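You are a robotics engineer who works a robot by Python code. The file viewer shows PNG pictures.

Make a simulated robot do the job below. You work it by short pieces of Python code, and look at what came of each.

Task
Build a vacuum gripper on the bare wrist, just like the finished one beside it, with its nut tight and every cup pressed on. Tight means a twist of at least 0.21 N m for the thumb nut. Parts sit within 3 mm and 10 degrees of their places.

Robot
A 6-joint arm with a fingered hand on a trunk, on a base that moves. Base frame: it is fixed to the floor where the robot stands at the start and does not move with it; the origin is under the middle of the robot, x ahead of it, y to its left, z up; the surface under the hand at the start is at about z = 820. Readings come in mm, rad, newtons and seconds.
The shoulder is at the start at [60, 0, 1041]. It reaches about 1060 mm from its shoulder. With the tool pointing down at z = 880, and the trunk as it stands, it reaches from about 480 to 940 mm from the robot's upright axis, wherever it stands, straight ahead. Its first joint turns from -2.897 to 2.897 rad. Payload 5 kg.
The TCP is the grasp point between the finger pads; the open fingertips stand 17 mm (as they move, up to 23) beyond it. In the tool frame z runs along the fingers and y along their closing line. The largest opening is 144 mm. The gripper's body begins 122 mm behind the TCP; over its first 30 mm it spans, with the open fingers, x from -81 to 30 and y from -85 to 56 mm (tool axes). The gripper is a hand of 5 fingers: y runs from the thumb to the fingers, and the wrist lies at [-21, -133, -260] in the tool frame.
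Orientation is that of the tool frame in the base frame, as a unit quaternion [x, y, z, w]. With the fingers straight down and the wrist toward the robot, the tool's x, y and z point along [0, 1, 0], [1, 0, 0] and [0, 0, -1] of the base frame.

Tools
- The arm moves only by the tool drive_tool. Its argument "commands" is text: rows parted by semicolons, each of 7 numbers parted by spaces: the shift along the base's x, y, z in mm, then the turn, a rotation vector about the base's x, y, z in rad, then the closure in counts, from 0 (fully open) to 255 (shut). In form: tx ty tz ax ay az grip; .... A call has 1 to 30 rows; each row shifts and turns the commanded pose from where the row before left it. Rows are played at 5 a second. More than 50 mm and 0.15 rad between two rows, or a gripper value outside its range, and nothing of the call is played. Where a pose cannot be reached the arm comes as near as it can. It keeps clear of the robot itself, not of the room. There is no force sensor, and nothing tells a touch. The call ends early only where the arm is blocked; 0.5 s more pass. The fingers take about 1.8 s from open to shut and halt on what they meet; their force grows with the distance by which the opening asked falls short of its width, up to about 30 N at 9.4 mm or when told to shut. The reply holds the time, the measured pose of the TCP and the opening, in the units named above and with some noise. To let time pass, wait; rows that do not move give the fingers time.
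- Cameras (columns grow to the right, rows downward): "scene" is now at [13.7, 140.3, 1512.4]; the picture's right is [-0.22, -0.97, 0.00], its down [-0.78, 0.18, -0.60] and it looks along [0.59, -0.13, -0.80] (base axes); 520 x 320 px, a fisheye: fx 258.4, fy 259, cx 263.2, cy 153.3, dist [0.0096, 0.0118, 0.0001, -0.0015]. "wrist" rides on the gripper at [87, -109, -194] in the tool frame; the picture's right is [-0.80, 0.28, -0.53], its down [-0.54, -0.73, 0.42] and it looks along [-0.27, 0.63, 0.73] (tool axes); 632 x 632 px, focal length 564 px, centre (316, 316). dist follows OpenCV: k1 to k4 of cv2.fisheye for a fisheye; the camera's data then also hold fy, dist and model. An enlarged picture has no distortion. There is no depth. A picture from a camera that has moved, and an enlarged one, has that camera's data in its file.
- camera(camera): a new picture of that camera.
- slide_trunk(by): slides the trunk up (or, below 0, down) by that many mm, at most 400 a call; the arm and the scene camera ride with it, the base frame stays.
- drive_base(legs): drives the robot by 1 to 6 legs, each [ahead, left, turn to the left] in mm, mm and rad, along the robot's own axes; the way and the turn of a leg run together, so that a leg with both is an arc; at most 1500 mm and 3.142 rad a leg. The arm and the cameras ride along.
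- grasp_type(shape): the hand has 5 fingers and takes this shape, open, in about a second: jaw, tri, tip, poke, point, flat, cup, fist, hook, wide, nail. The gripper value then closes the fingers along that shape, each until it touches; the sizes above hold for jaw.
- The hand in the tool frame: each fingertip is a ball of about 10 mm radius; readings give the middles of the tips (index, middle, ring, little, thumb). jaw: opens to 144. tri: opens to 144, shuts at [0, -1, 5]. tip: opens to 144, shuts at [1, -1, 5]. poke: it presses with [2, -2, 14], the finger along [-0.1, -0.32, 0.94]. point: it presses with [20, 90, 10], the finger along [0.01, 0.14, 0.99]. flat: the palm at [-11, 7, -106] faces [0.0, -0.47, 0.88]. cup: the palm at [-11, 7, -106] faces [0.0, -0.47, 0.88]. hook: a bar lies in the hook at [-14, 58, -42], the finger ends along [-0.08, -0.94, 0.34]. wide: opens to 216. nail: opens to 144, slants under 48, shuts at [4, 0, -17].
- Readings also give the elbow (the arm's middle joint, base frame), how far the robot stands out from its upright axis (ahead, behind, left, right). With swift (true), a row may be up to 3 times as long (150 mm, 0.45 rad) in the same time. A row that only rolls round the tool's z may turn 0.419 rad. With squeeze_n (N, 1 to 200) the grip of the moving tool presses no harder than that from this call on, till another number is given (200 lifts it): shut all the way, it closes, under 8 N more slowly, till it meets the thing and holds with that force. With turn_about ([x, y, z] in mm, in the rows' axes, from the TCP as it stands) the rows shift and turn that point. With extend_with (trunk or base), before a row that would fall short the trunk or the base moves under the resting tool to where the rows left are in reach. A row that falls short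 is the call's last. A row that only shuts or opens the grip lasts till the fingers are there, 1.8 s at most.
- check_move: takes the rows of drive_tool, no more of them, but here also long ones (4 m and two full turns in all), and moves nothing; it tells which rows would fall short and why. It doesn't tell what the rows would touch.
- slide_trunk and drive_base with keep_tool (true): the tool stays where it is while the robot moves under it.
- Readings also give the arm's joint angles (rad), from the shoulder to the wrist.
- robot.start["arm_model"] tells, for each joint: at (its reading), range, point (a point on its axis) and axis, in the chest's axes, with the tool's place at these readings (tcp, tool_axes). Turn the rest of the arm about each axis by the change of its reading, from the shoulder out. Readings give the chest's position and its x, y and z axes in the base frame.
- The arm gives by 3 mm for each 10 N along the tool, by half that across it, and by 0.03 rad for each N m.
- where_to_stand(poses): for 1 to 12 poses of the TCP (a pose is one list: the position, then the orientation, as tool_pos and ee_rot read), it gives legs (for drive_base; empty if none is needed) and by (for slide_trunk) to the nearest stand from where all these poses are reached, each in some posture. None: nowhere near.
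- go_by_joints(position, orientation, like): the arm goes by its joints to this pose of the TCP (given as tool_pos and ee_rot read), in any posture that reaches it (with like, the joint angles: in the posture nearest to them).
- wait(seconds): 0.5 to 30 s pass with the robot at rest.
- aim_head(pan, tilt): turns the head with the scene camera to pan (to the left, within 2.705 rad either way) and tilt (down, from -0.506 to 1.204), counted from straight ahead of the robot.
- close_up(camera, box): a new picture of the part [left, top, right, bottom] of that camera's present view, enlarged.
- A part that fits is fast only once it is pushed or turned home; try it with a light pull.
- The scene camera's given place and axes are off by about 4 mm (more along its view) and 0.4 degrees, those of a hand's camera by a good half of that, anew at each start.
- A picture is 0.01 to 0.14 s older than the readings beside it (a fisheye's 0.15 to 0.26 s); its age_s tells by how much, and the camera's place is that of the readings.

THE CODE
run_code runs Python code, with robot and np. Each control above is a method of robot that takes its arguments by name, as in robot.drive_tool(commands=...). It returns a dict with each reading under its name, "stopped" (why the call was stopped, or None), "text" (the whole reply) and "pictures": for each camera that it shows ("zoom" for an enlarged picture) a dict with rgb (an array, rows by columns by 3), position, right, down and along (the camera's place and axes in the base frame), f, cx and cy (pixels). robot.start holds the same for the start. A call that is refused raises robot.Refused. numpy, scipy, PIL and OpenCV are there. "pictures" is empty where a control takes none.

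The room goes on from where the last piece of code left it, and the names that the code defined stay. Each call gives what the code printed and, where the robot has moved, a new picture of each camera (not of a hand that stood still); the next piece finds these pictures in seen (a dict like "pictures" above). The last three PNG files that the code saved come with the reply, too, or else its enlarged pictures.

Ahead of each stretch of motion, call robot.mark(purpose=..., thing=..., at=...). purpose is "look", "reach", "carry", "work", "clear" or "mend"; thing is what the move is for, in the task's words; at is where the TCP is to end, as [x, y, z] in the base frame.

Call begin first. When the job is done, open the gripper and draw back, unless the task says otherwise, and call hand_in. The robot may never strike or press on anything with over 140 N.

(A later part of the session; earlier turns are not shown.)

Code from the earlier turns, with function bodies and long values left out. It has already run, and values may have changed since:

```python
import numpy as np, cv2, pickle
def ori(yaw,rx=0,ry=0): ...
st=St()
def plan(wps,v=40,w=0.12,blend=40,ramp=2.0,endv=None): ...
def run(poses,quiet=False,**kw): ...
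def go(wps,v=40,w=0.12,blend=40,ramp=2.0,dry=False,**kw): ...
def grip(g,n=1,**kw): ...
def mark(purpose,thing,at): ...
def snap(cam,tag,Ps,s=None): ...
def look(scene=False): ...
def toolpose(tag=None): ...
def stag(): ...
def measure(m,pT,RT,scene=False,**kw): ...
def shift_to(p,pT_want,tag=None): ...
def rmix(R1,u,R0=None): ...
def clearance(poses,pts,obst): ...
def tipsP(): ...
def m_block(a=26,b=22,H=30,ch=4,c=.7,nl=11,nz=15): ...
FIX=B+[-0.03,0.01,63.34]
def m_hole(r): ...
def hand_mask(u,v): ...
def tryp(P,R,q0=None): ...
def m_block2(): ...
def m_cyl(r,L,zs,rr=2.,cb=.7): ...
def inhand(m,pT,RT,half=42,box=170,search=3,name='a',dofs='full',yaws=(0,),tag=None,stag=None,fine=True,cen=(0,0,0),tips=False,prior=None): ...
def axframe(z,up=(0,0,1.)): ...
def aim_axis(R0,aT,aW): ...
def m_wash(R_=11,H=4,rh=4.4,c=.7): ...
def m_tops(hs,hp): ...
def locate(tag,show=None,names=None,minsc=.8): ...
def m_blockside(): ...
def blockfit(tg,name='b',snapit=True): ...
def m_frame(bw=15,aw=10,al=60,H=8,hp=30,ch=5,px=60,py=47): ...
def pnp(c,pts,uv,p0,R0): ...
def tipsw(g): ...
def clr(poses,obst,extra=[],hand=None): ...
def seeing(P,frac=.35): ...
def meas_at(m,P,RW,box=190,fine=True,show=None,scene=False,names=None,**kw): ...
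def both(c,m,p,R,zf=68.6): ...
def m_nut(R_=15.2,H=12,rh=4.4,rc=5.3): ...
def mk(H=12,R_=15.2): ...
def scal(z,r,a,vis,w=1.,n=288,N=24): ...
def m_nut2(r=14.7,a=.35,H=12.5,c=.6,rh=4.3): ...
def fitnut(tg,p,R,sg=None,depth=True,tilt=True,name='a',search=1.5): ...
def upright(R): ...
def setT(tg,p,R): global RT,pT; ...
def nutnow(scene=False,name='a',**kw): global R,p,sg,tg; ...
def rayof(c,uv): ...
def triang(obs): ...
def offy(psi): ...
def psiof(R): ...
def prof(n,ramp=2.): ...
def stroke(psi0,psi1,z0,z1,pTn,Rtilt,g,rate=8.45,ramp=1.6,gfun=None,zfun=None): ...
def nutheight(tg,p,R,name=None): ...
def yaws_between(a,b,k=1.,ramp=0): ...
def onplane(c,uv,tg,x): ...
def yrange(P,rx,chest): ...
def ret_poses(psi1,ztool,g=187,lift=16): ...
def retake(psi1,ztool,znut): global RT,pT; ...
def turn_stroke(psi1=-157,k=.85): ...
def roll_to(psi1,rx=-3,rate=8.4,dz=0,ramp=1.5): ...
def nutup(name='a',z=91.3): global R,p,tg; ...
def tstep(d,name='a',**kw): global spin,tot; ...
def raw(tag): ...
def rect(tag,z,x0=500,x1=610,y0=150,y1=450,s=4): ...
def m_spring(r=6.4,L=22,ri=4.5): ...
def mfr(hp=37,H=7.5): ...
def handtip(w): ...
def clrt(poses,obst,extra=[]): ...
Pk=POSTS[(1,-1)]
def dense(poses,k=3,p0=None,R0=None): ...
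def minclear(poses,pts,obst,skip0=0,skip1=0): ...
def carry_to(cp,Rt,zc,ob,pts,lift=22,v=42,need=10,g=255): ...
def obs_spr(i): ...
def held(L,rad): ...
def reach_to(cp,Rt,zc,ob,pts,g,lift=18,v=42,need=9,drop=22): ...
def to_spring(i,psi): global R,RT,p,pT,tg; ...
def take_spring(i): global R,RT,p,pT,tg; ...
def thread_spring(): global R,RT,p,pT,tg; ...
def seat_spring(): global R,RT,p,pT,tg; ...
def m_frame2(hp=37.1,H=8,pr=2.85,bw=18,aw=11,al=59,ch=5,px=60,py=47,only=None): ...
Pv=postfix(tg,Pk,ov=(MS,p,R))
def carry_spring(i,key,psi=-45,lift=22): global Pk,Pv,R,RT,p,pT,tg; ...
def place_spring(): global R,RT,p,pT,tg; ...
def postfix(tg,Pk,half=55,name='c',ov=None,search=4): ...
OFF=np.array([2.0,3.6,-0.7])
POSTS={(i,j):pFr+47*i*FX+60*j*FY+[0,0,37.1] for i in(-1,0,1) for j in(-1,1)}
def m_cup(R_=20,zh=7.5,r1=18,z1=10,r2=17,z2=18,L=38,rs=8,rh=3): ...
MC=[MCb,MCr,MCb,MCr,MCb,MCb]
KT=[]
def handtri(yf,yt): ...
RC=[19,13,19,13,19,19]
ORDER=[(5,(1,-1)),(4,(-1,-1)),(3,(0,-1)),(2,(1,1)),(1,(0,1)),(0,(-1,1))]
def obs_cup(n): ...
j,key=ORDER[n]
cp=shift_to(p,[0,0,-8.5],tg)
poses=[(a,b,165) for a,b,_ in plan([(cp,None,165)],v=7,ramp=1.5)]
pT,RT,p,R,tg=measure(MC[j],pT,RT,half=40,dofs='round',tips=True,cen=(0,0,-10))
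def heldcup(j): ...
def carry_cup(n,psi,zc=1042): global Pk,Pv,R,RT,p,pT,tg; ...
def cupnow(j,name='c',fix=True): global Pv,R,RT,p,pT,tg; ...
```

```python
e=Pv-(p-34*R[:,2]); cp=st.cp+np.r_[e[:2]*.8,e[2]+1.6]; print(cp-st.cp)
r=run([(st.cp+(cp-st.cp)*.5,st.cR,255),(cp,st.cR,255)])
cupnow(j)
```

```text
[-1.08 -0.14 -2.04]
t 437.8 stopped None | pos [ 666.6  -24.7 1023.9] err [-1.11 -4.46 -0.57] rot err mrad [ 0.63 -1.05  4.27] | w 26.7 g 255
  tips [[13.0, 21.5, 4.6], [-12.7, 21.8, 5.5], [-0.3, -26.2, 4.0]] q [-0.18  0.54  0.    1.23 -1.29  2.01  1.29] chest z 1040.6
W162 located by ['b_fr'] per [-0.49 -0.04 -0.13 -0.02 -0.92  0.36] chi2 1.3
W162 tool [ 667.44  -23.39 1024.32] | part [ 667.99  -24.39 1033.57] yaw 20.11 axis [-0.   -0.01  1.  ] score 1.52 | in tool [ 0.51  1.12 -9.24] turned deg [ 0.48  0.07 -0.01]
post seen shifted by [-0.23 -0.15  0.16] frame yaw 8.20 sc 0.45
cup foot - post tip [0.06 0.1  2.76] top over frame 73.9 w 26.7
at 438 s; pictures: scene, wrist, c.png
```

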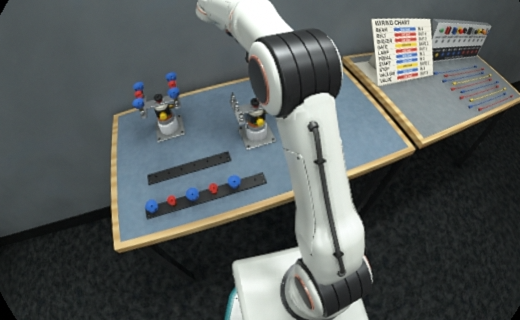

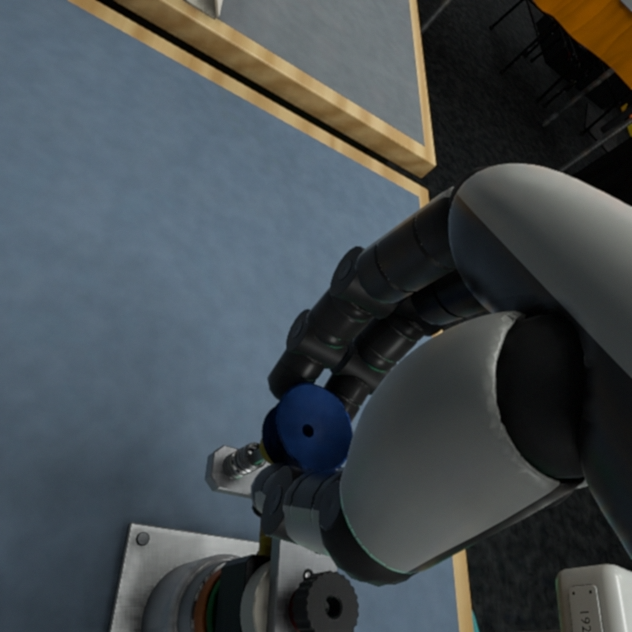

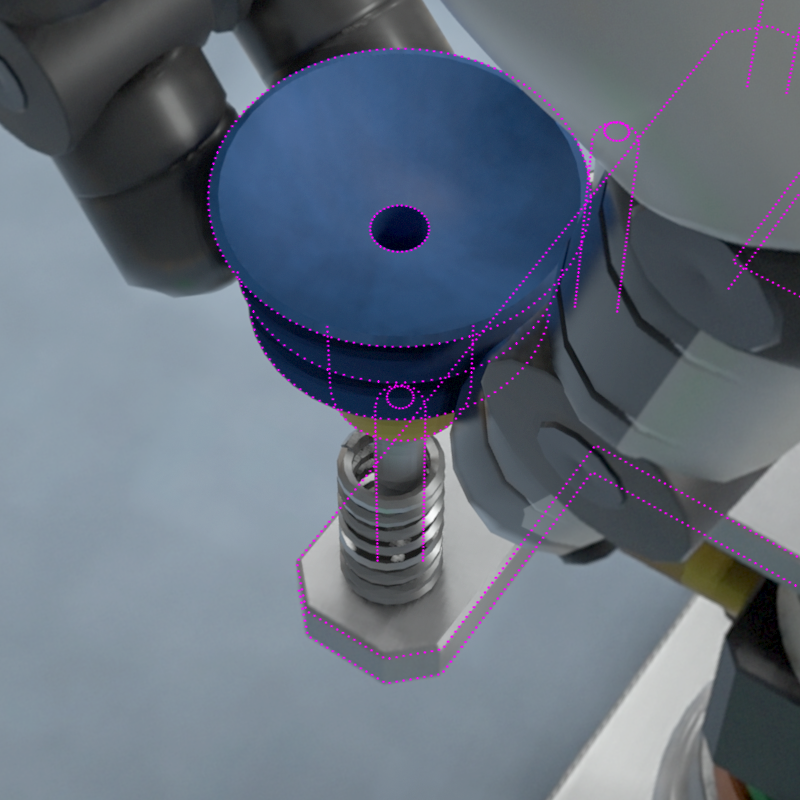

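```python
r=go([(st.cp+[0,0,-8.5],None,255)],v=3,ramp=1)
cupnow(j)
```

```text
t 439.0 stopped None | pos [ 667.2  -24.6 1015.1] err [-0.51 -4.36 -0.87] rot err mrad [ 0.58 -1.09  0.28] | w 25.9 g 255
  tips [[12.2, 21.0, 4.6], [-12.6, 20.3, 4.7], [-0.1, -23.9, 3.7]] q [-0.19  0.54  0.    1.25 -1.27  1.99  1.32] chest z 1040.6
W163 located by ['b_fr'] per [ 0.1   0.04  0.01 -0.07  0.18 -0.09] chi2 0.1
W163 tool [ 666.86  -22.4  1014.59] | part [ 667.25  -23.12 1025.21] yaw 20.09 axis [-0.03  0.02  1.  ] score 1.51 | in tool [  0.27   0.91 -10.61] turned deg [-1.04  1.89  0.08]
post seen shifted by [ 0.06  0.08 -0.07] frame yaw 9.23 sc 0.43
cup foot - post tip [ 0.01  0.3  -5.35] top over frame 65.7 w 25.9
at 439 s; pictures: scene, wrist, c.png
```

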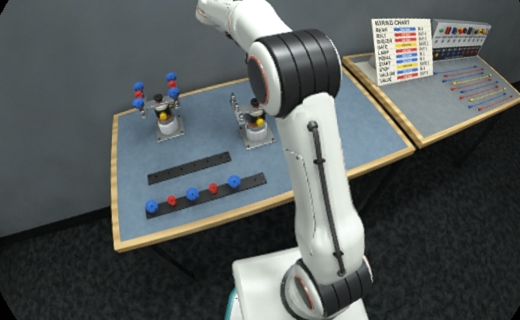

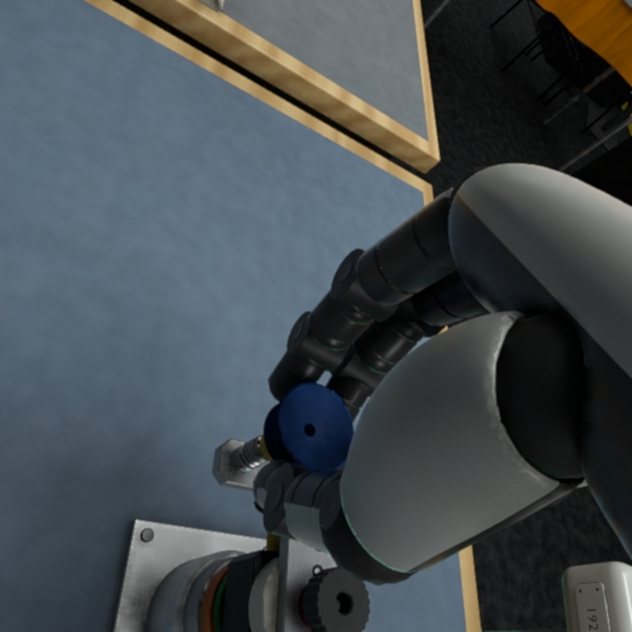

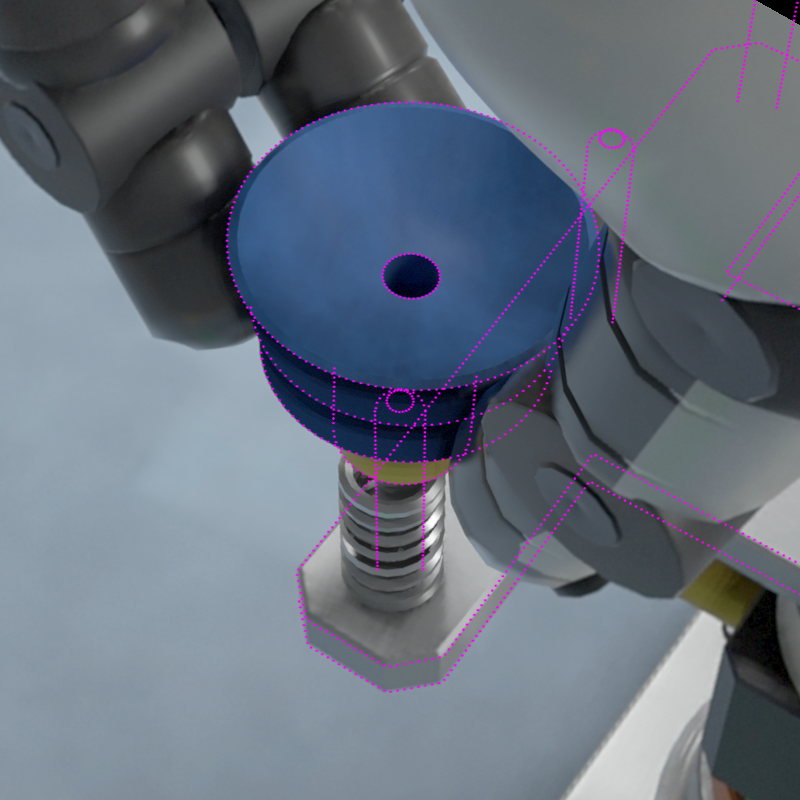

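```python
mark('work','blue cup',Pk+[0,0,10])
r=go([(st.cp+[0,0,-11.7],None,255)],v=3,ramp=1,squeeze_n=14)
cupnow(j); print(st.tips[[0,1,4]].tolist())
```

```text
t 440.4 stopped None | pos [ 667.1  -22.8 1007.5] err [-0.61 -2.56  3.23] rot err mrad [ 0.45 -3.04  4.29] | w 22.3 g 255
  tips [[12.1, 21.1, 5.8], [-12.3, 18.8, 5.4], [-0.2, -22.7, 3.7]] q [-0.19  0.54  0.    1.26 -1.26  1.97  1.34] chest z 1040.8
W164 located by ['b_fr'] per [-0.22  0.09 -0.1  -0.21 -0.41  0.1 ] chi2 0.3
W164 tool [ 667.18  -23.35 1006.2 ] | part [ 668.18  -24.26 1017.26] yaw 20.07 axis [-0.01  0.    1.  ] score 1.47 | in tool [  0.93   0.98 -11.06] turned deg [ 0.49 -1.62 -0.05]
post seen shifted by [ 0.32  0.06 -0.18] frame yaw 7.44 sc 0.42
cup foot - post tip [ -0.1   -0.32 -13.2 ] top over frame 57.9 w 22.3
[[12.1, 21.1, 5.8], [-12.3, 18.8, 5.4], [-0.2, -22.7, 3.7]]
at 440 s; pictures: scene, wrist, c.png
```

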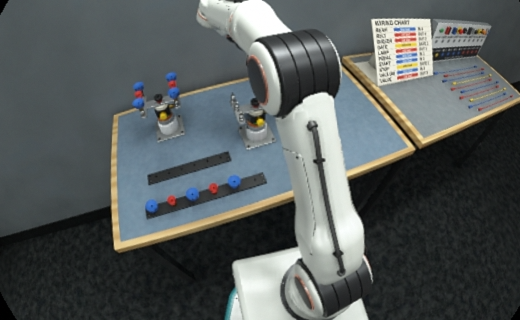

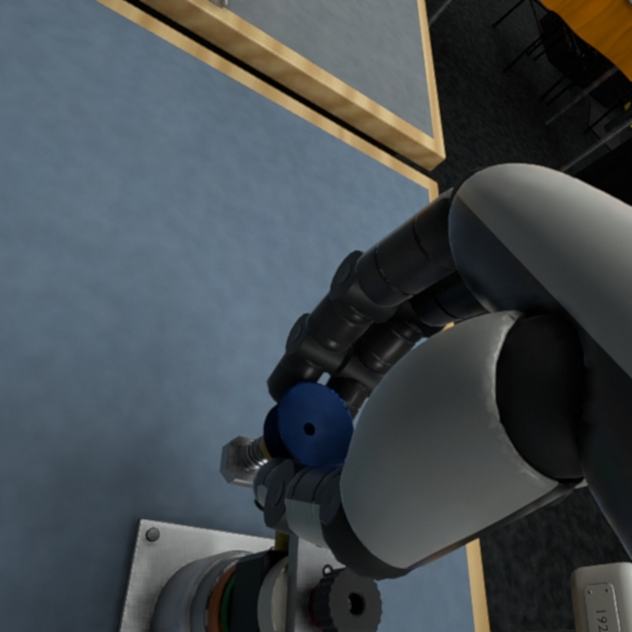

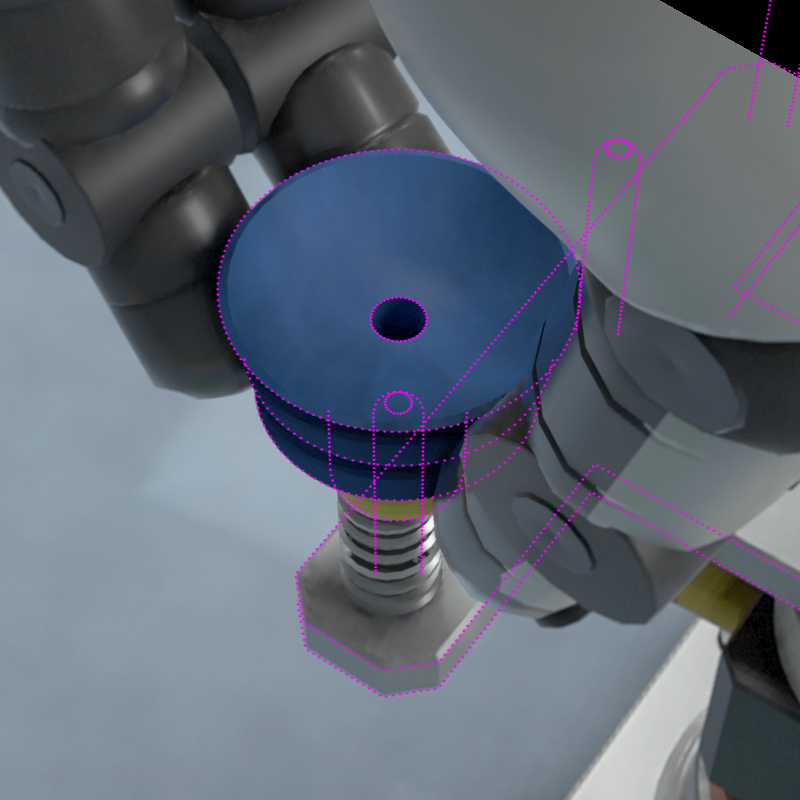

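```python
r=go([(st.cp+[0,0,7.5],None,255)],v=2.5,ramp=1,squeeze_n=4)
cupnow(j); print(st.tips[[0,1,4]].tolist())
```

```text
t 441.7 stopped None | pos [ 667.   -24.1 1009.1] err [-0.71 -3.86 -2.67] rot err mrad [0.98 2.94 4.22] | w 22.3 g 255
  tips [[11.6, 21.7, 5.9], [-12.2, 20.2, 5.7], [0.1, -23.8, 3.0]] q [-0.18  0.54  0.    1.26 -1.26  1.98  1.33] chest z 1040.6
W165 located by ['b_fr'] per [-0.7   0.48 -0.39 -1.07 -1.38  0.22] chi2 4.3
W165 tool [ 666.8   -23.44 1008.61] | part [ 668.14  -24.19 1017.64] yaw 19.99 axis [ 0. -0.  1.] score 1.51 | in tool [ 1.24  0.73 -9.05] turned deg [ 0.2  -0.22 -0.01]
post seen shifted by [ 0.03  0.05 -0.04] frame yaw 8.01 sc 0.41
cup foot - post tip [ -0.08  -0.1  -12.97] top over frame 58.1 w 22.3
[[11.6, 21.7, 5.9], [-12.2, 20.2, 5.7], [0.1, -23.8, 3.0]]
at 442 s; pictures: scene, wrist, c.png
```

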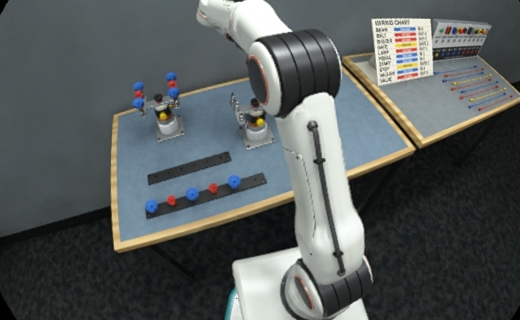

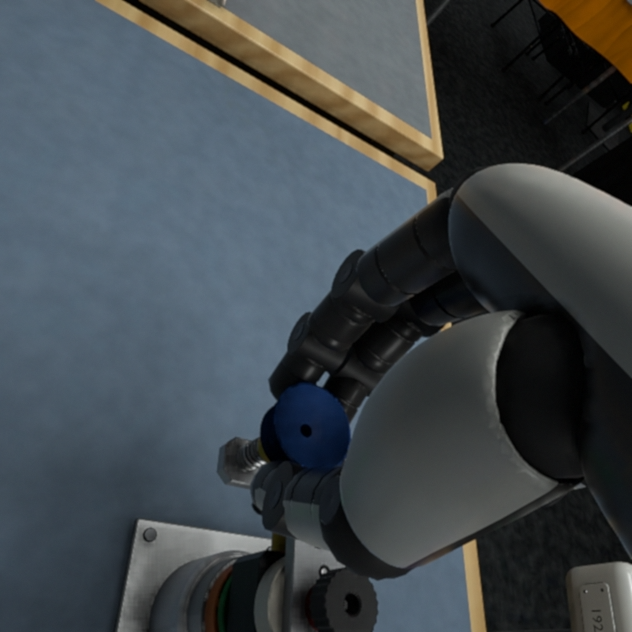

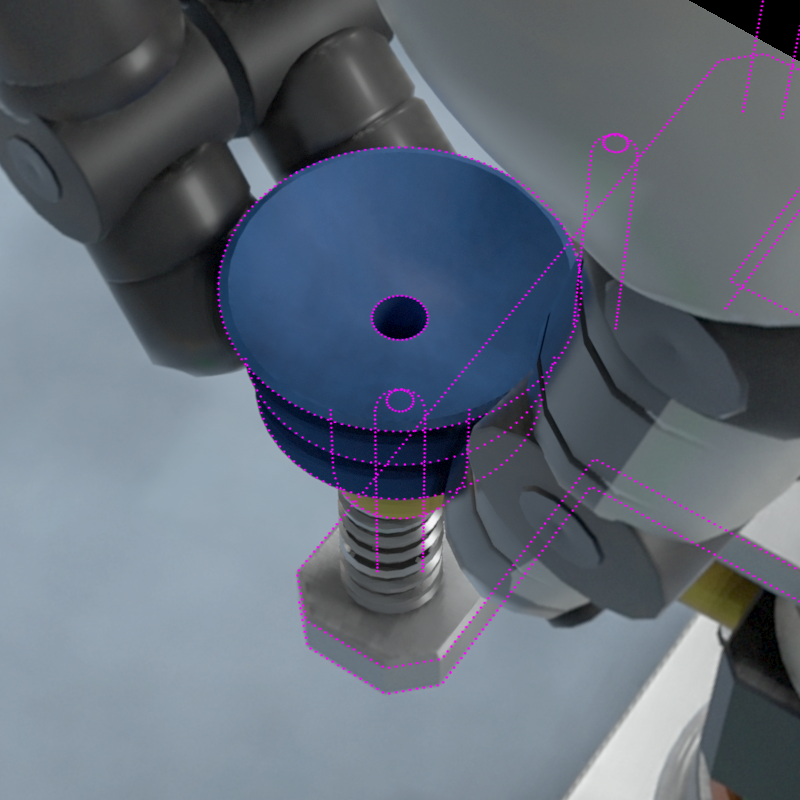

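```python
def gopen(j): return 165 if RC[j]>15 else 183
def yopen(j): return 36 if RC[j]>15 else 30.5
def release_cup(j):
    mark('clear',('red' if RC[j]<15 else 'blue')+' cup',st.cp+[0,0,38])
    r=grip(gopen(j),1,squeeze_n=200); w0=144*(1-gopen(j)/255)
    if st.w<w0-5: r=grip(gopen(j),2)
def to_cup(n,psi):
    global pT,RT,p,R,tg
    j,key=ORDER[n]; Rs=ori(psi); hov=KT[j]+[0,0,12]+OFF; g=gopen(j); g0=st.g
    p0=st.cp.copy(); pts=handtri(36,36); ob=obs_cup(n)
    poses=reach_to(hov,Rs,1048,ob,pts,g,drop=20)
    poses=[(a,b,g0 if (k<3 and g>g0) or (k<2) else g) for k,(a,b,_) in enumerate(poses)]
    mark('reach',('red' if RC[j]<15 else 'blue')+' cup',KT[j]+[0,0,-8]); r=run(poses)
    look(); pT,RT,p,R,tg=meas_at(MC[j],KT[j],np.eye(3),half=40,dofs='pos',tips=True,cen=(0,0,-10),search=5,name='b')
def take_cup(n):
    global pT,RT,p,R,tg
    j,key=ORDER[n]
    cp=shift_to(p,[0.3,0,-8.5],tg); print(cp-st.cp)
    r=go([(cp,None,st.g)],v=7,ramp=1.5)
    look(); pT,RT,p,R,tg=meas_at(MC[j],p,np.eye(3),half=40,dofs='pos',cen=(0,0,-10),search=4,name=None)
    if abs(pT[0]-.3)>2.2 or abs(pT[1])>2.5 or abs(pT[2]+8.5)>2.5:
        cp=st.cp+.8*(shift_to(p,[.3,0,-8.5],tg)-st.cp); print('second correction',cp-st.cp); r=run([(cp,st.cR,st.g)]); pT=np.array([.3,0,-8.5])
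    r=grip(255,1,squeeze_n=6)
    look(); pT,RT,p,R,tg=measure(MC[j],pT,RT,half=40,dofs='round',tips=True,cen=(0,0,-10)); print(st.tips[[0,1,4]].tolist(),st.w)
release_cup(5)
n=1; j,key=ORDER[n]; to_cup(n,-115)
```

```text
t 443.3 stopped None | pos [ 666.8  -24.1 1010.9] err [-0.91 -3.86 -0.87] rot err mrad [ 0.63 -1.05  4.27] | w 50.4 g 165
  tips [[12.0, 34.5, 5.8], [-11.8, 35.9, 4.7], [-0.6, -36.7, 5.8]] q [-0.19  0.54  0.    1.25 -1.27  1.98  1.33] chest z 1040.7
f 0.4 clear 9.2 with the start 5.3
rows 14 min joint margin 0.59 max dq 0.12 unreached 0 end q [-0.6   0.3   0.    1.97 -0.85  1.75  2.2 ]
t 446.5 stopped None | pos [417.9 137.  875.5] err [-2.86 -4.66  2.33] rot err mrad [-3.91  0.87  5.06] | w 50.1 g 165
  tips [[12.0, 34.5, 5.8], [-11.8, 35.9, 4.7], [-0.6, -36.7, 5.8]] q [-0.59  0.29  0.    1.99 -0.86  1.75  2.2 ] chest z 1042.0
W166 located by [] per [0. 0. 0. 0. 0. 0.] chi2 0.0
W166 tool [416.95 138.02 874.72] | part [416.8  137.2  862.88] yaw -0.00 axis [ 0. -0.  1.] score 1.36 | in tool [ 0.21  0.78 11.84] turned deg [-0. -0.  0.]
at 447 s; pictures: scene, wrist, b.png
```

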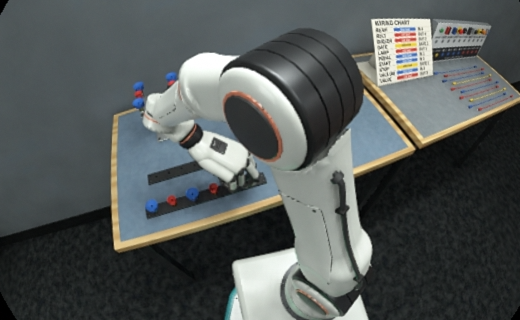

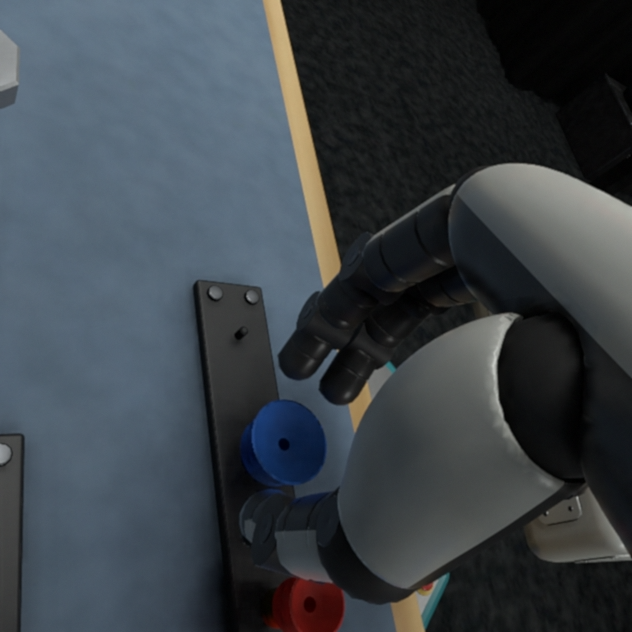

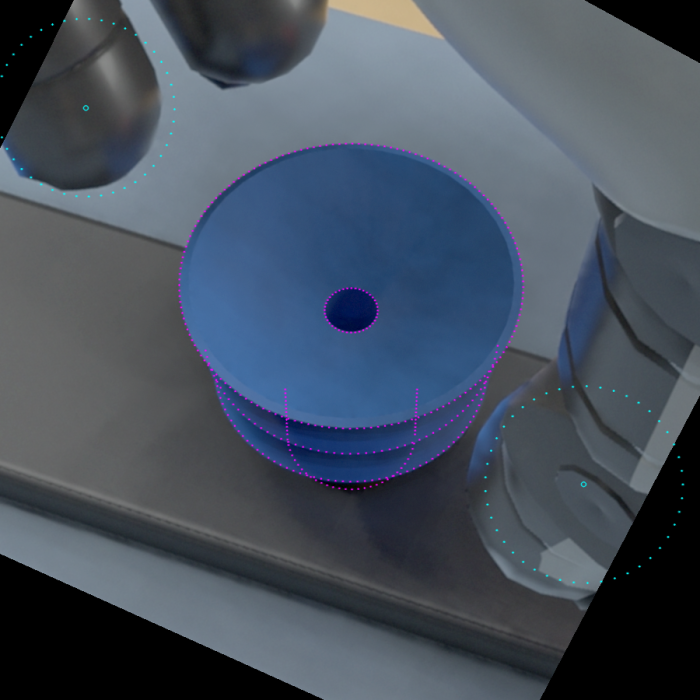

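```python
print(n,j,key, st.cp, st.p, st.g, psiof(st.cR) if callable(psiof) else None)
import inspect
```

```text
1 4 (-1, -1) [420.76 141.66 873.17] [417.9 137.  875.5] 165 -114.9997177561417
at 447 s; pictures: none, as the robot has not moved
```

```python
take_cup(1)
```

```text
[ -0.43  -0.71 -20.34]
t 448.0 stopped None | pos [418.3 136.  852.2] err [-2.03 -4.95 -0.63] rot err mrad [-3.91  0.87  5.06] | w 50.1 g 165
  tips [[12.0, 34.5, 5.8], [-11.8, 35.9, 4.7], [-0.6, -36.7, 5.8]] q [-0.59  0.32  0.    2.   -0.83  1.68  2.24] chest z 1042.0
W167 located by [] per [0. 0. 0. 0. 0. 0.] chi2 0.0
W167 tool [416.72 136.54 852.29] | part [416.89 136.8  861.48] yaw 0.00 axis [-0.  0.  1.] score 1.33 | in tool [ 0.03 -0.27 -9.2 ] turned deg [-0. -0.  0.]
t 449.5 stopped None | pos [418.3 135.8 852.3] err [-2.03 -5.15 -0.53] rot err mrad [-3.91  0.87  5.06] | w 25.8 g 255
  tips [[13.2, 21.0, 5.9], [-12.4, 22.3, 6.1], [-0.5, -26.2, 3.6]] q [-0.59  0.32  0.    2.   -0.83  1.68  2.24] chest z 1041.9
W168 located by [] per [0. 0. 0. 0. 0. 0.] chi2 0.0
W168 tool [416.67 136.3  852.3 ] | part [416.84 135.2  862.36] yaw 0.00 axis [-0.01 -0.06  1.  ] score 1.34 | in tool [  0.61   0.97 -10.06] turned deg [ 3.58 -0.77 -0.01]
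[[13.2, 21.0, 5.9], [-12.4, 22.3, 6.1], [-0.5, -26.2, 3.6]] 25.8
at 449 s; pictures: scene, wrist, a.png
```

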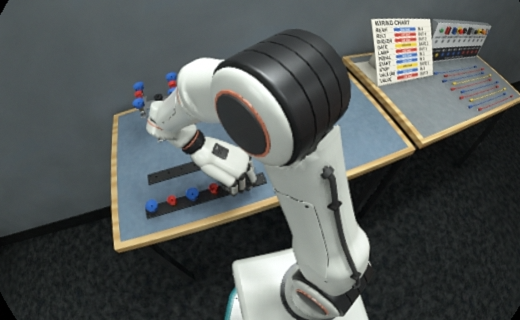

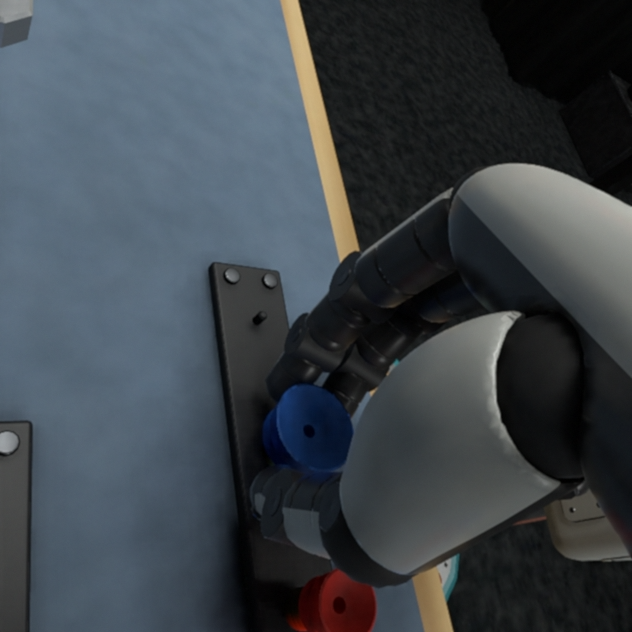

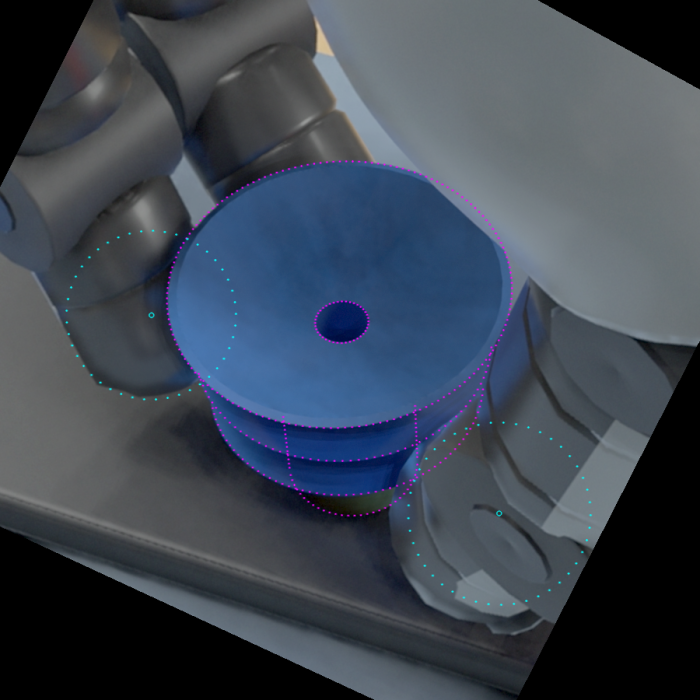

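```python
carry_cup(1,-95)
```

```text
f 0.8 clear 16.2 at the ends 3.6
rows 13 min joint margin 0.59 max dq 0.11 unreached 0 end q [-0.23  0.24  0.    1.68 -1.25  1.82  1.47]
t 452.6 stopped None | pos [ 577.2  -37.4 1024.6] err [ 0.71 -5.3  -1.74] rot err mrad [-2.65 -2.34  3.21] | w 26.2 g 255
  tips [[12.1, 21.0, 5.9], [-12.9, 21.4, 5.8], [-1.3, -26.1, 4.4]] q [-0.22  0.22  0.    1.69 -1.24  1.8   1.47] chest z 1040.6
W169 located by [] per [0. 0. 0. 0. 0. 0.] chi2 0.0
W169 tool [ 575.01  -35.68 1027.07] | part [ 574.55  -35.99 1037.07] yaw 19.99 axis [-0.01  0.01  1.  ] score 1.50 | in tool [-0.28  1.02 -9.95] turned deg [-0.6   0.51  0.03]
post seen shifted by [-0.66 -0.16  0.33] frame yaw 7.74 sc 0.48
cup foot - post tip [ 0.61 -0.18  6.1 ] top over frame 77.2 w 26.2
at 453 s; pictures: scene, wrist, c.png
```

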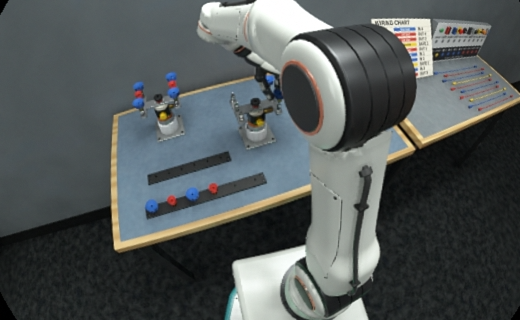

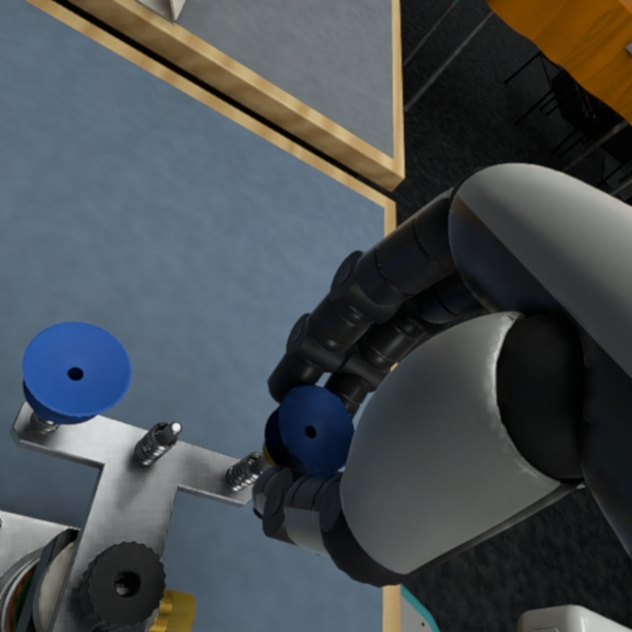

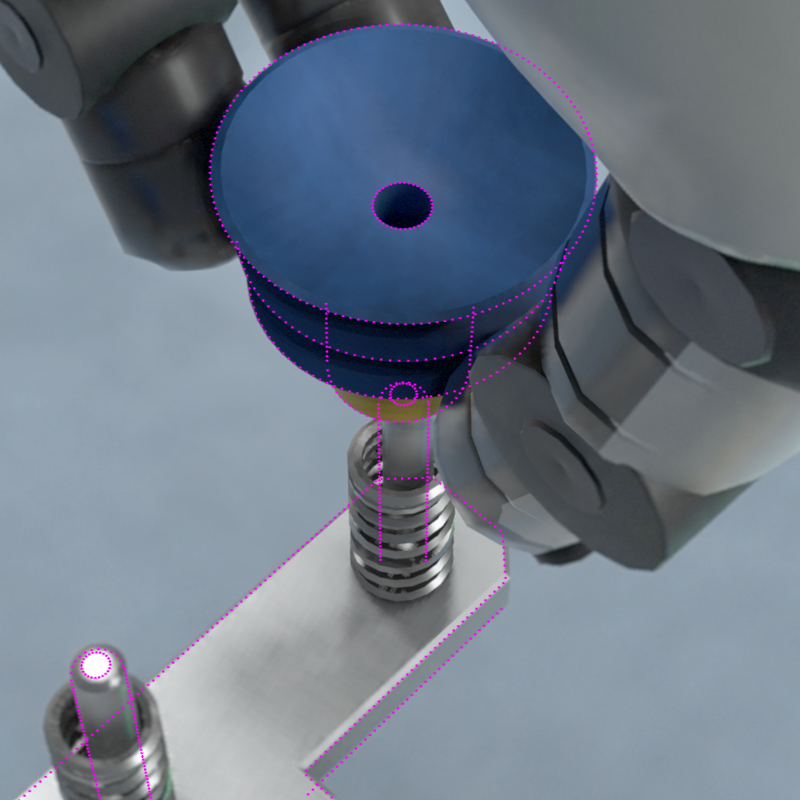

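```python
e=Pv-(p-34*R[:,2]); cp=st.cp+np.r_[e[:2]*.8,e[2]+1.6]
r=go([(cp,None,255)],v=4,ramp=1); cupnow(j)
```

```text
t 453.6 stopped None | pos [ 576.6  -37.  1021.9] err [ 0.6  -5.05  0.06] rot err mrad [-2.65 -2.34  3.21] | w 26.1 g 255
  tips [[12.1, 21.0, 5.9], [-12.9, 21.4, 5.8], [-1.3, -26.1, 4.4]] q [-0.23  0.22  0.    1.7  -1.24  1.79  1.48] chest z 1040.6
W170 located by [] per [0. 0. 0. 0. 0. 0.] chi2 0.0
W170 tool [ 576.53  -36.68 1022.48] | part [ 576.05  -36.96 1032.52] yaw 20.15 axis [-0.01  0.01  1.  ] score 1.51 | in tool [ -0.28   1.   -10.  ] turned deg [ 0.2  -0.02 -0.  ]
post seen shifted by [ 0.56 -1.71  0.6 ] frame yaw 7.29 sc 0.48
cup foot - post tip [0.94 0.46 1.28] top over frame 72.4 w 26.1
at 454 s; pictures: scene, wrist, c.png
```

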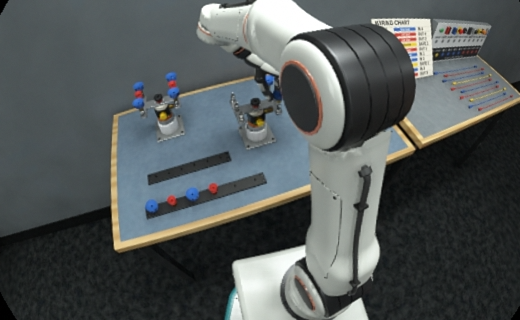

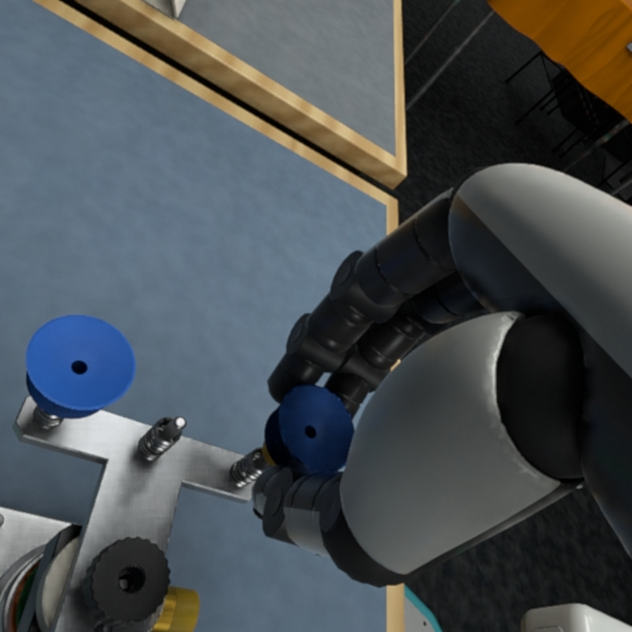

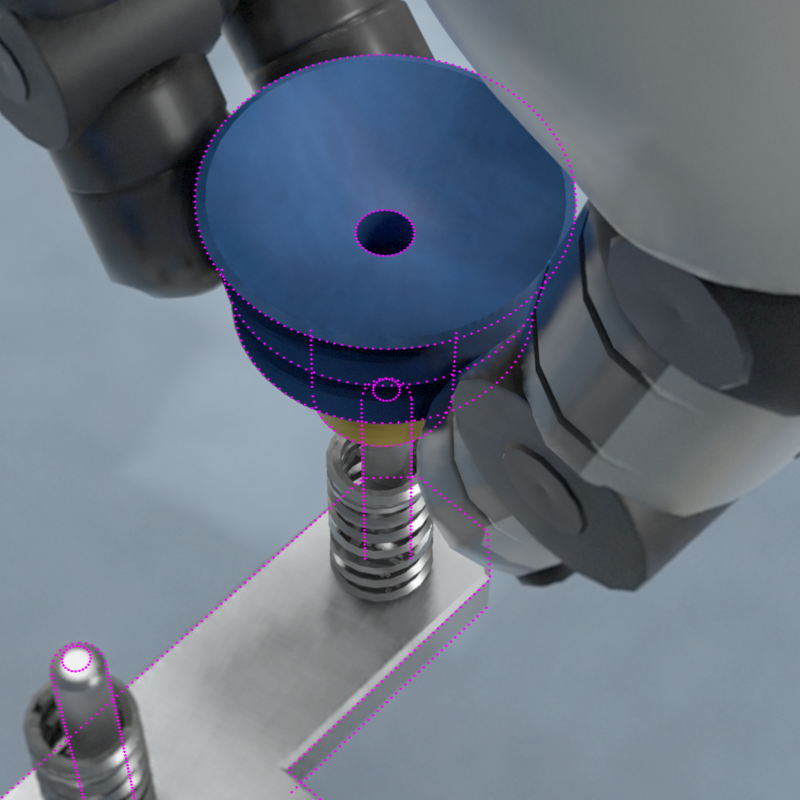

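```python
r=go([(st.cp+[-0.55,-0.2,-1.0],None,255),(st.cp+[-0.55,-0.2,-8.5],None,255)],v=3,ramp=1); cupnow(j)
```

```text
t 454.9 stopped None | pos [ 574.2  -38.7 1013.1] err [-1.25 -6.55 -0.24] rot err mrad [ 1.41 -2.51  3.32] | w 25.8 g 255
  tips [[12.2, 19.4, 5.0], [-13.4, 21.2, 4.7], [-0.7, -24.9, 4.4]] q [-0.22  0.22  0.    1.72 -1.23  1.77  1.5 ] chest z 1040.6
W171 located by [] per [0. 0. 0. 0. 0. 0.] chi2 0.0
W171 tool [ 574.93  -37.71 1013.13] | part [ 573.85  -37.58 1023.57] yaw 20.15 axis [-0.05  0.    1.  ] score 1.47 | in tool [ -0.92   0.65 -10.43] turned deg [0.49 2.23 0.14]
post seen shifted by [ 0.91 -1.24  0.25] frame yaw 7.68 sc 0.46
cup foot - post tip [-0.27 -0.37 -7.28] top over frame 63.8 w 25.8
at 455 s; pictures: scene, wrist, c.png
```

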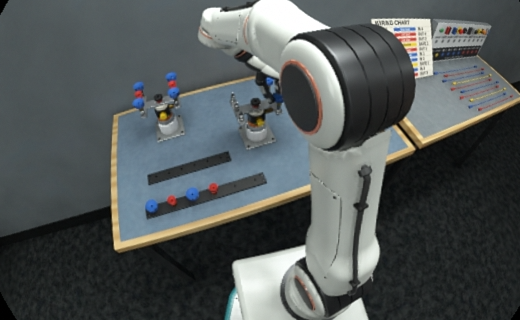

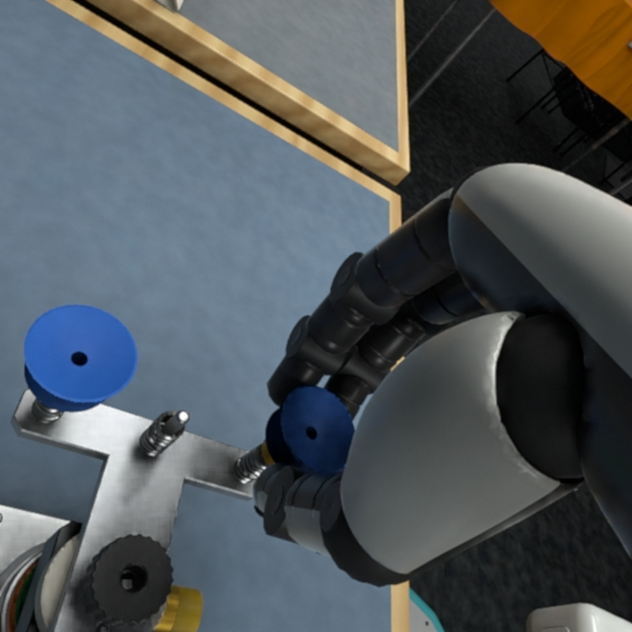

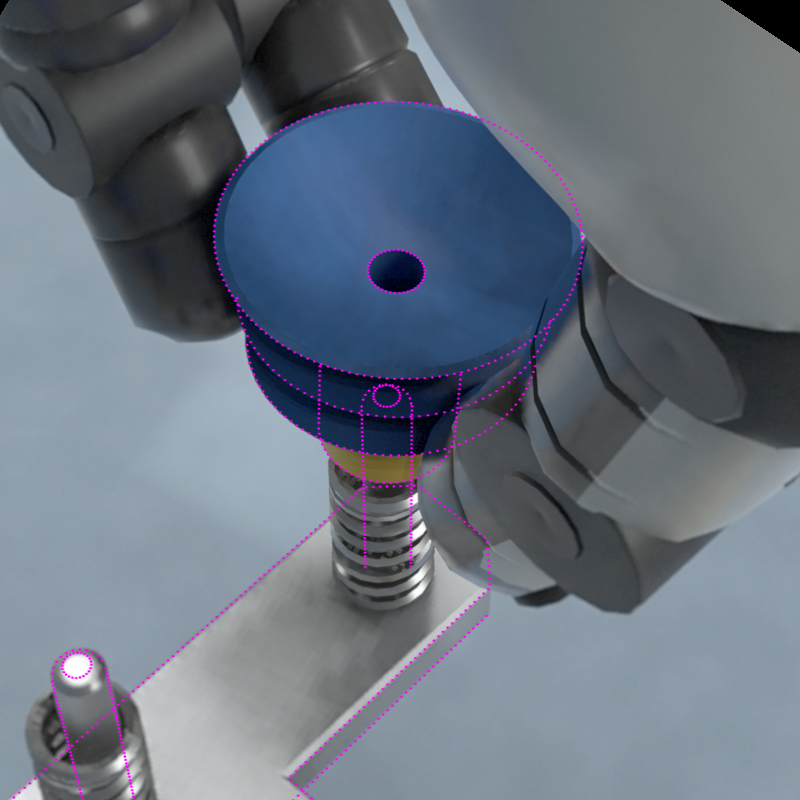

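```python
mark('work','blue cup',st.cp+[1.5,.4,-9.8]-OFF)
r=go([(st.cp+[1.5,.4,-2],None,255),(st.cp+[1.5,.4,-9.8],None,255)],v=3,ramp=1,squeeze_n=14); cupnow(j)
```

```text
t 456.4 stopped None | pos [ 574.4  -37.  1006.5] err [-2.55 -5.25  2.96] rot err mrad [-0.77 -6.34  5.44] | w 23.0 g 255
  tips [[11.7, 18.1, 6.3], [-13.4, 21.2, 4.7], [-1.1, -22.7, 3.2]] q [-0.23  0.23  0.    1.72 -1.23  1.75  1.52] chest z 1040.6
W172 located by [] per [0. 0. 0. 0. 0. 0.] chi2 0.0
W172 tool [ 575.69  -35.58 1007.32] | part [ 574.84  -36.55 1018.63] yaw 20.09 axis [-0. -0.  1.] score 1.39 | in tool [ -0.58   1.78 -11.23] turned deg [-0.12 -2.99 -0.2 ]
post seen shifted by [ 0.14 -0.66  0.29] frame yaw 7.87 sc 0.46
cup foot - post tip [ -0.23   0.18 -12.3 ] top over frame 58.8 w 23.0
at 456 s; pictures: scene, wrist, c.png
```

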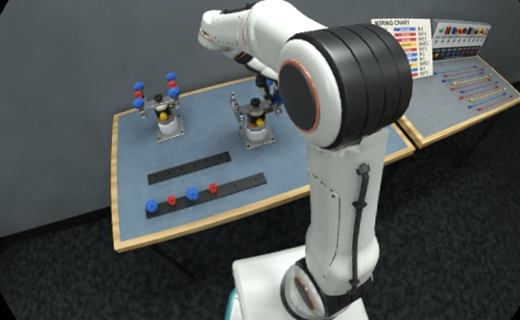

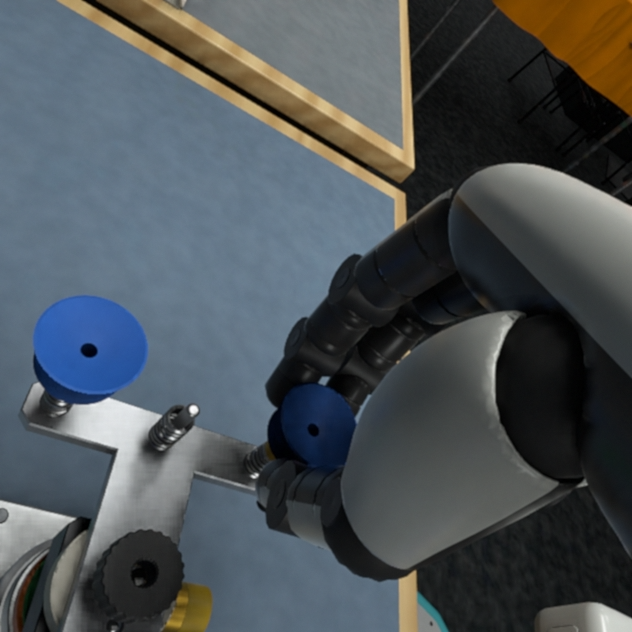

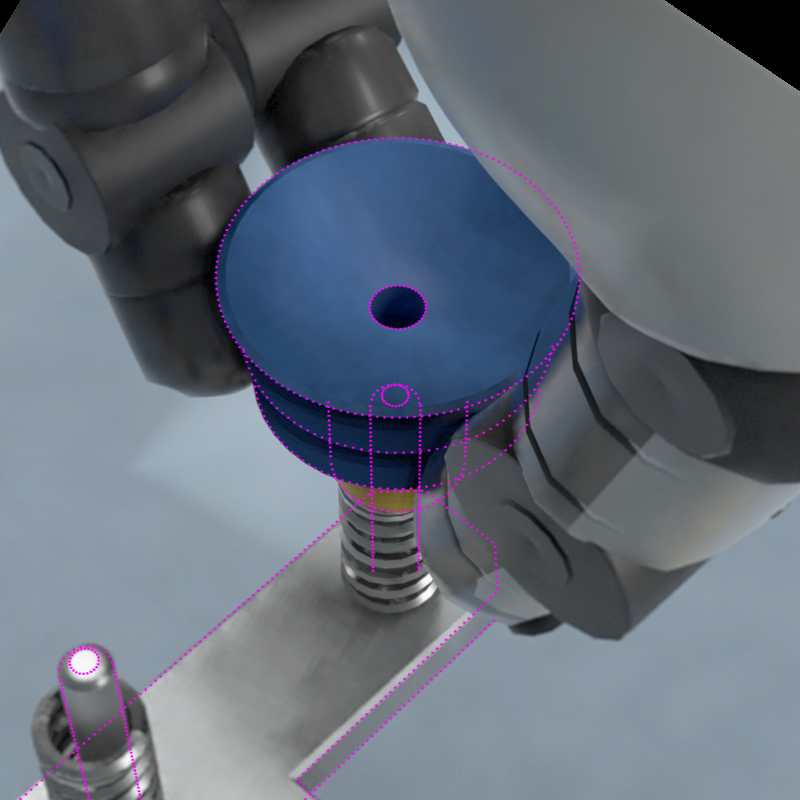

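```python
r=go([(st.cp+[0,0,7.5],None,255)],v=2.5,ramp=1,squeeze_n=4); cupnow(j)
```

```text
t 457.5 stopped None | pos [ 575.3  -37.3 1009.7] err [-1.65 -5.55 -1.34] rot err mrad [ 1.4  -2.44  5.31] | w 21.9 g 255
  tips [[14.0, 19.5, 6.5], [-13.2, 22.0, 6.3], [0.5, -23.6, 3.9]] q [-0.22  0.23  0.    1.72 -1.23  1.76  1.51] chest z 1040.5
W173 located by [] per [0. 0. 0. 0. 0. 0.] chi2 0.0
W173 tool [ 575.86  -36.79 1010.01] | part [ 574.84  -37.65 1018.91] yaw 20.03 axis [-0.  0.  1.] score 1.39 | in tool [-0.82  1.53 -8.84] turned deg [-0.15  0.2   0.01]
post seen shifted by [ 0.19 -1.72  0.78] frame yaw 7.82 sc 0.46
cup foot - post tip [ -0.28   0.06 -12.51] top over frame 58.6 w 21.9
at 458 s; pictures: scene, wrist, c.png
```

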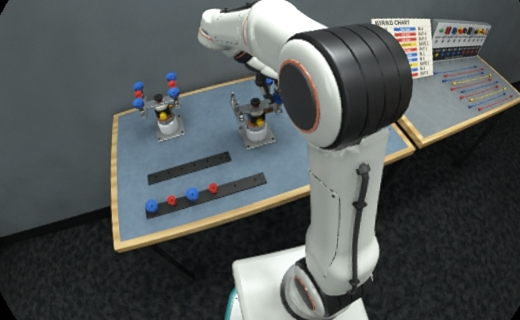

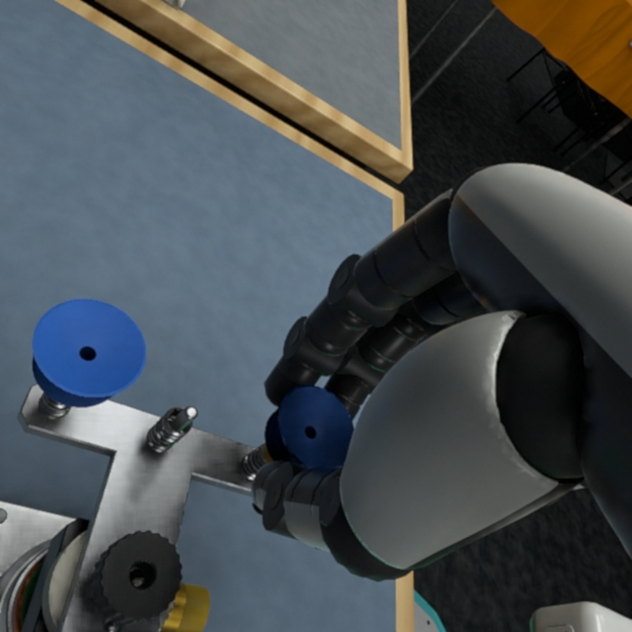

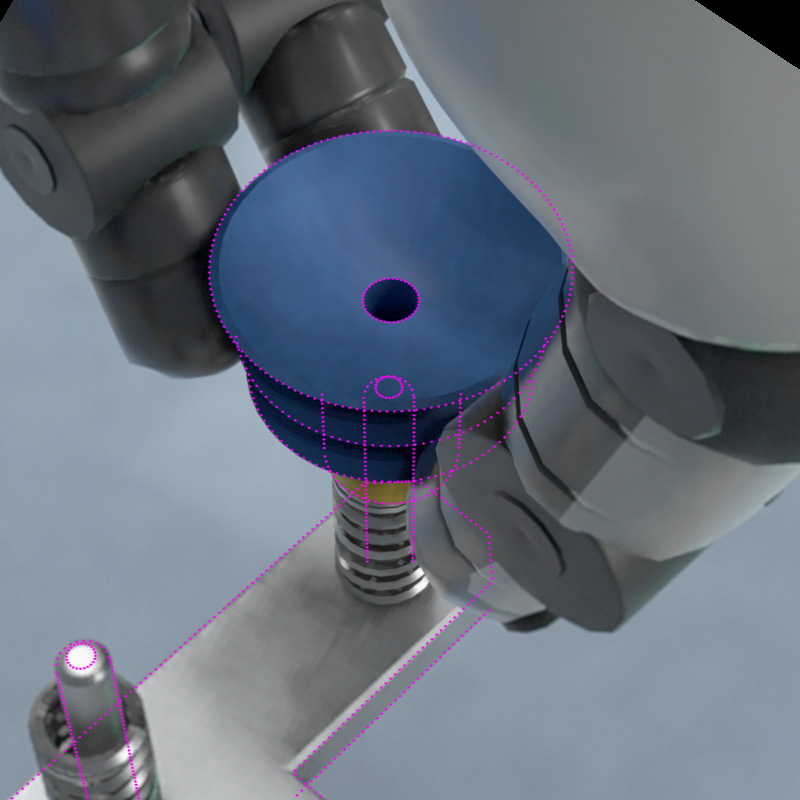

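```python
P1=POSTS[(1,-1)]+[0,0,21]; snap('wrist',tg,[P1]); snap('wrist',tg,[FIX+[0,0,88]])
tp,tR=toolpose(tg)
_=inhand(MC[5],tR.T@(P1-tp),tR.T,tag=tg,half=40,dofs='pos',cen=(0,0,-10),search=4,name=None)
Pv1=postfix(tg,POSTS[(1,-1)],name=None); print(_[2]-Pv1, _[2][2]-Pv1[2]+37.1)
_=fitnut(tg,FIX+[0,0,90.7],np.eye(3),tilt=False,search=3)
```

```text
W173 tool [ 575.86  -36.79 1010.01] | part [ 668.25  -25.72 1018.79] yaw 0.00 axis [0. 0. 1.] score 1.14 | in tool [ 91.27 -18.18  -8.68] turned deg [-0.  0. -0.]
post seen shifted by [-0.48 -1.37  0.62] frame yaw 7.86 sc 0.50
[ 0.54 -0.22 21.53] 58.62508429726652
W173 nut-FIX [ 0.06 -1.14 93.31] axis [0.0, 0.0, 1.0] spin mod 15: 13.5 sc 1.34 in tool [ 32.26 -69.47  22.19] spin in tool 3.3
at 458 s; pictures: a.png
```

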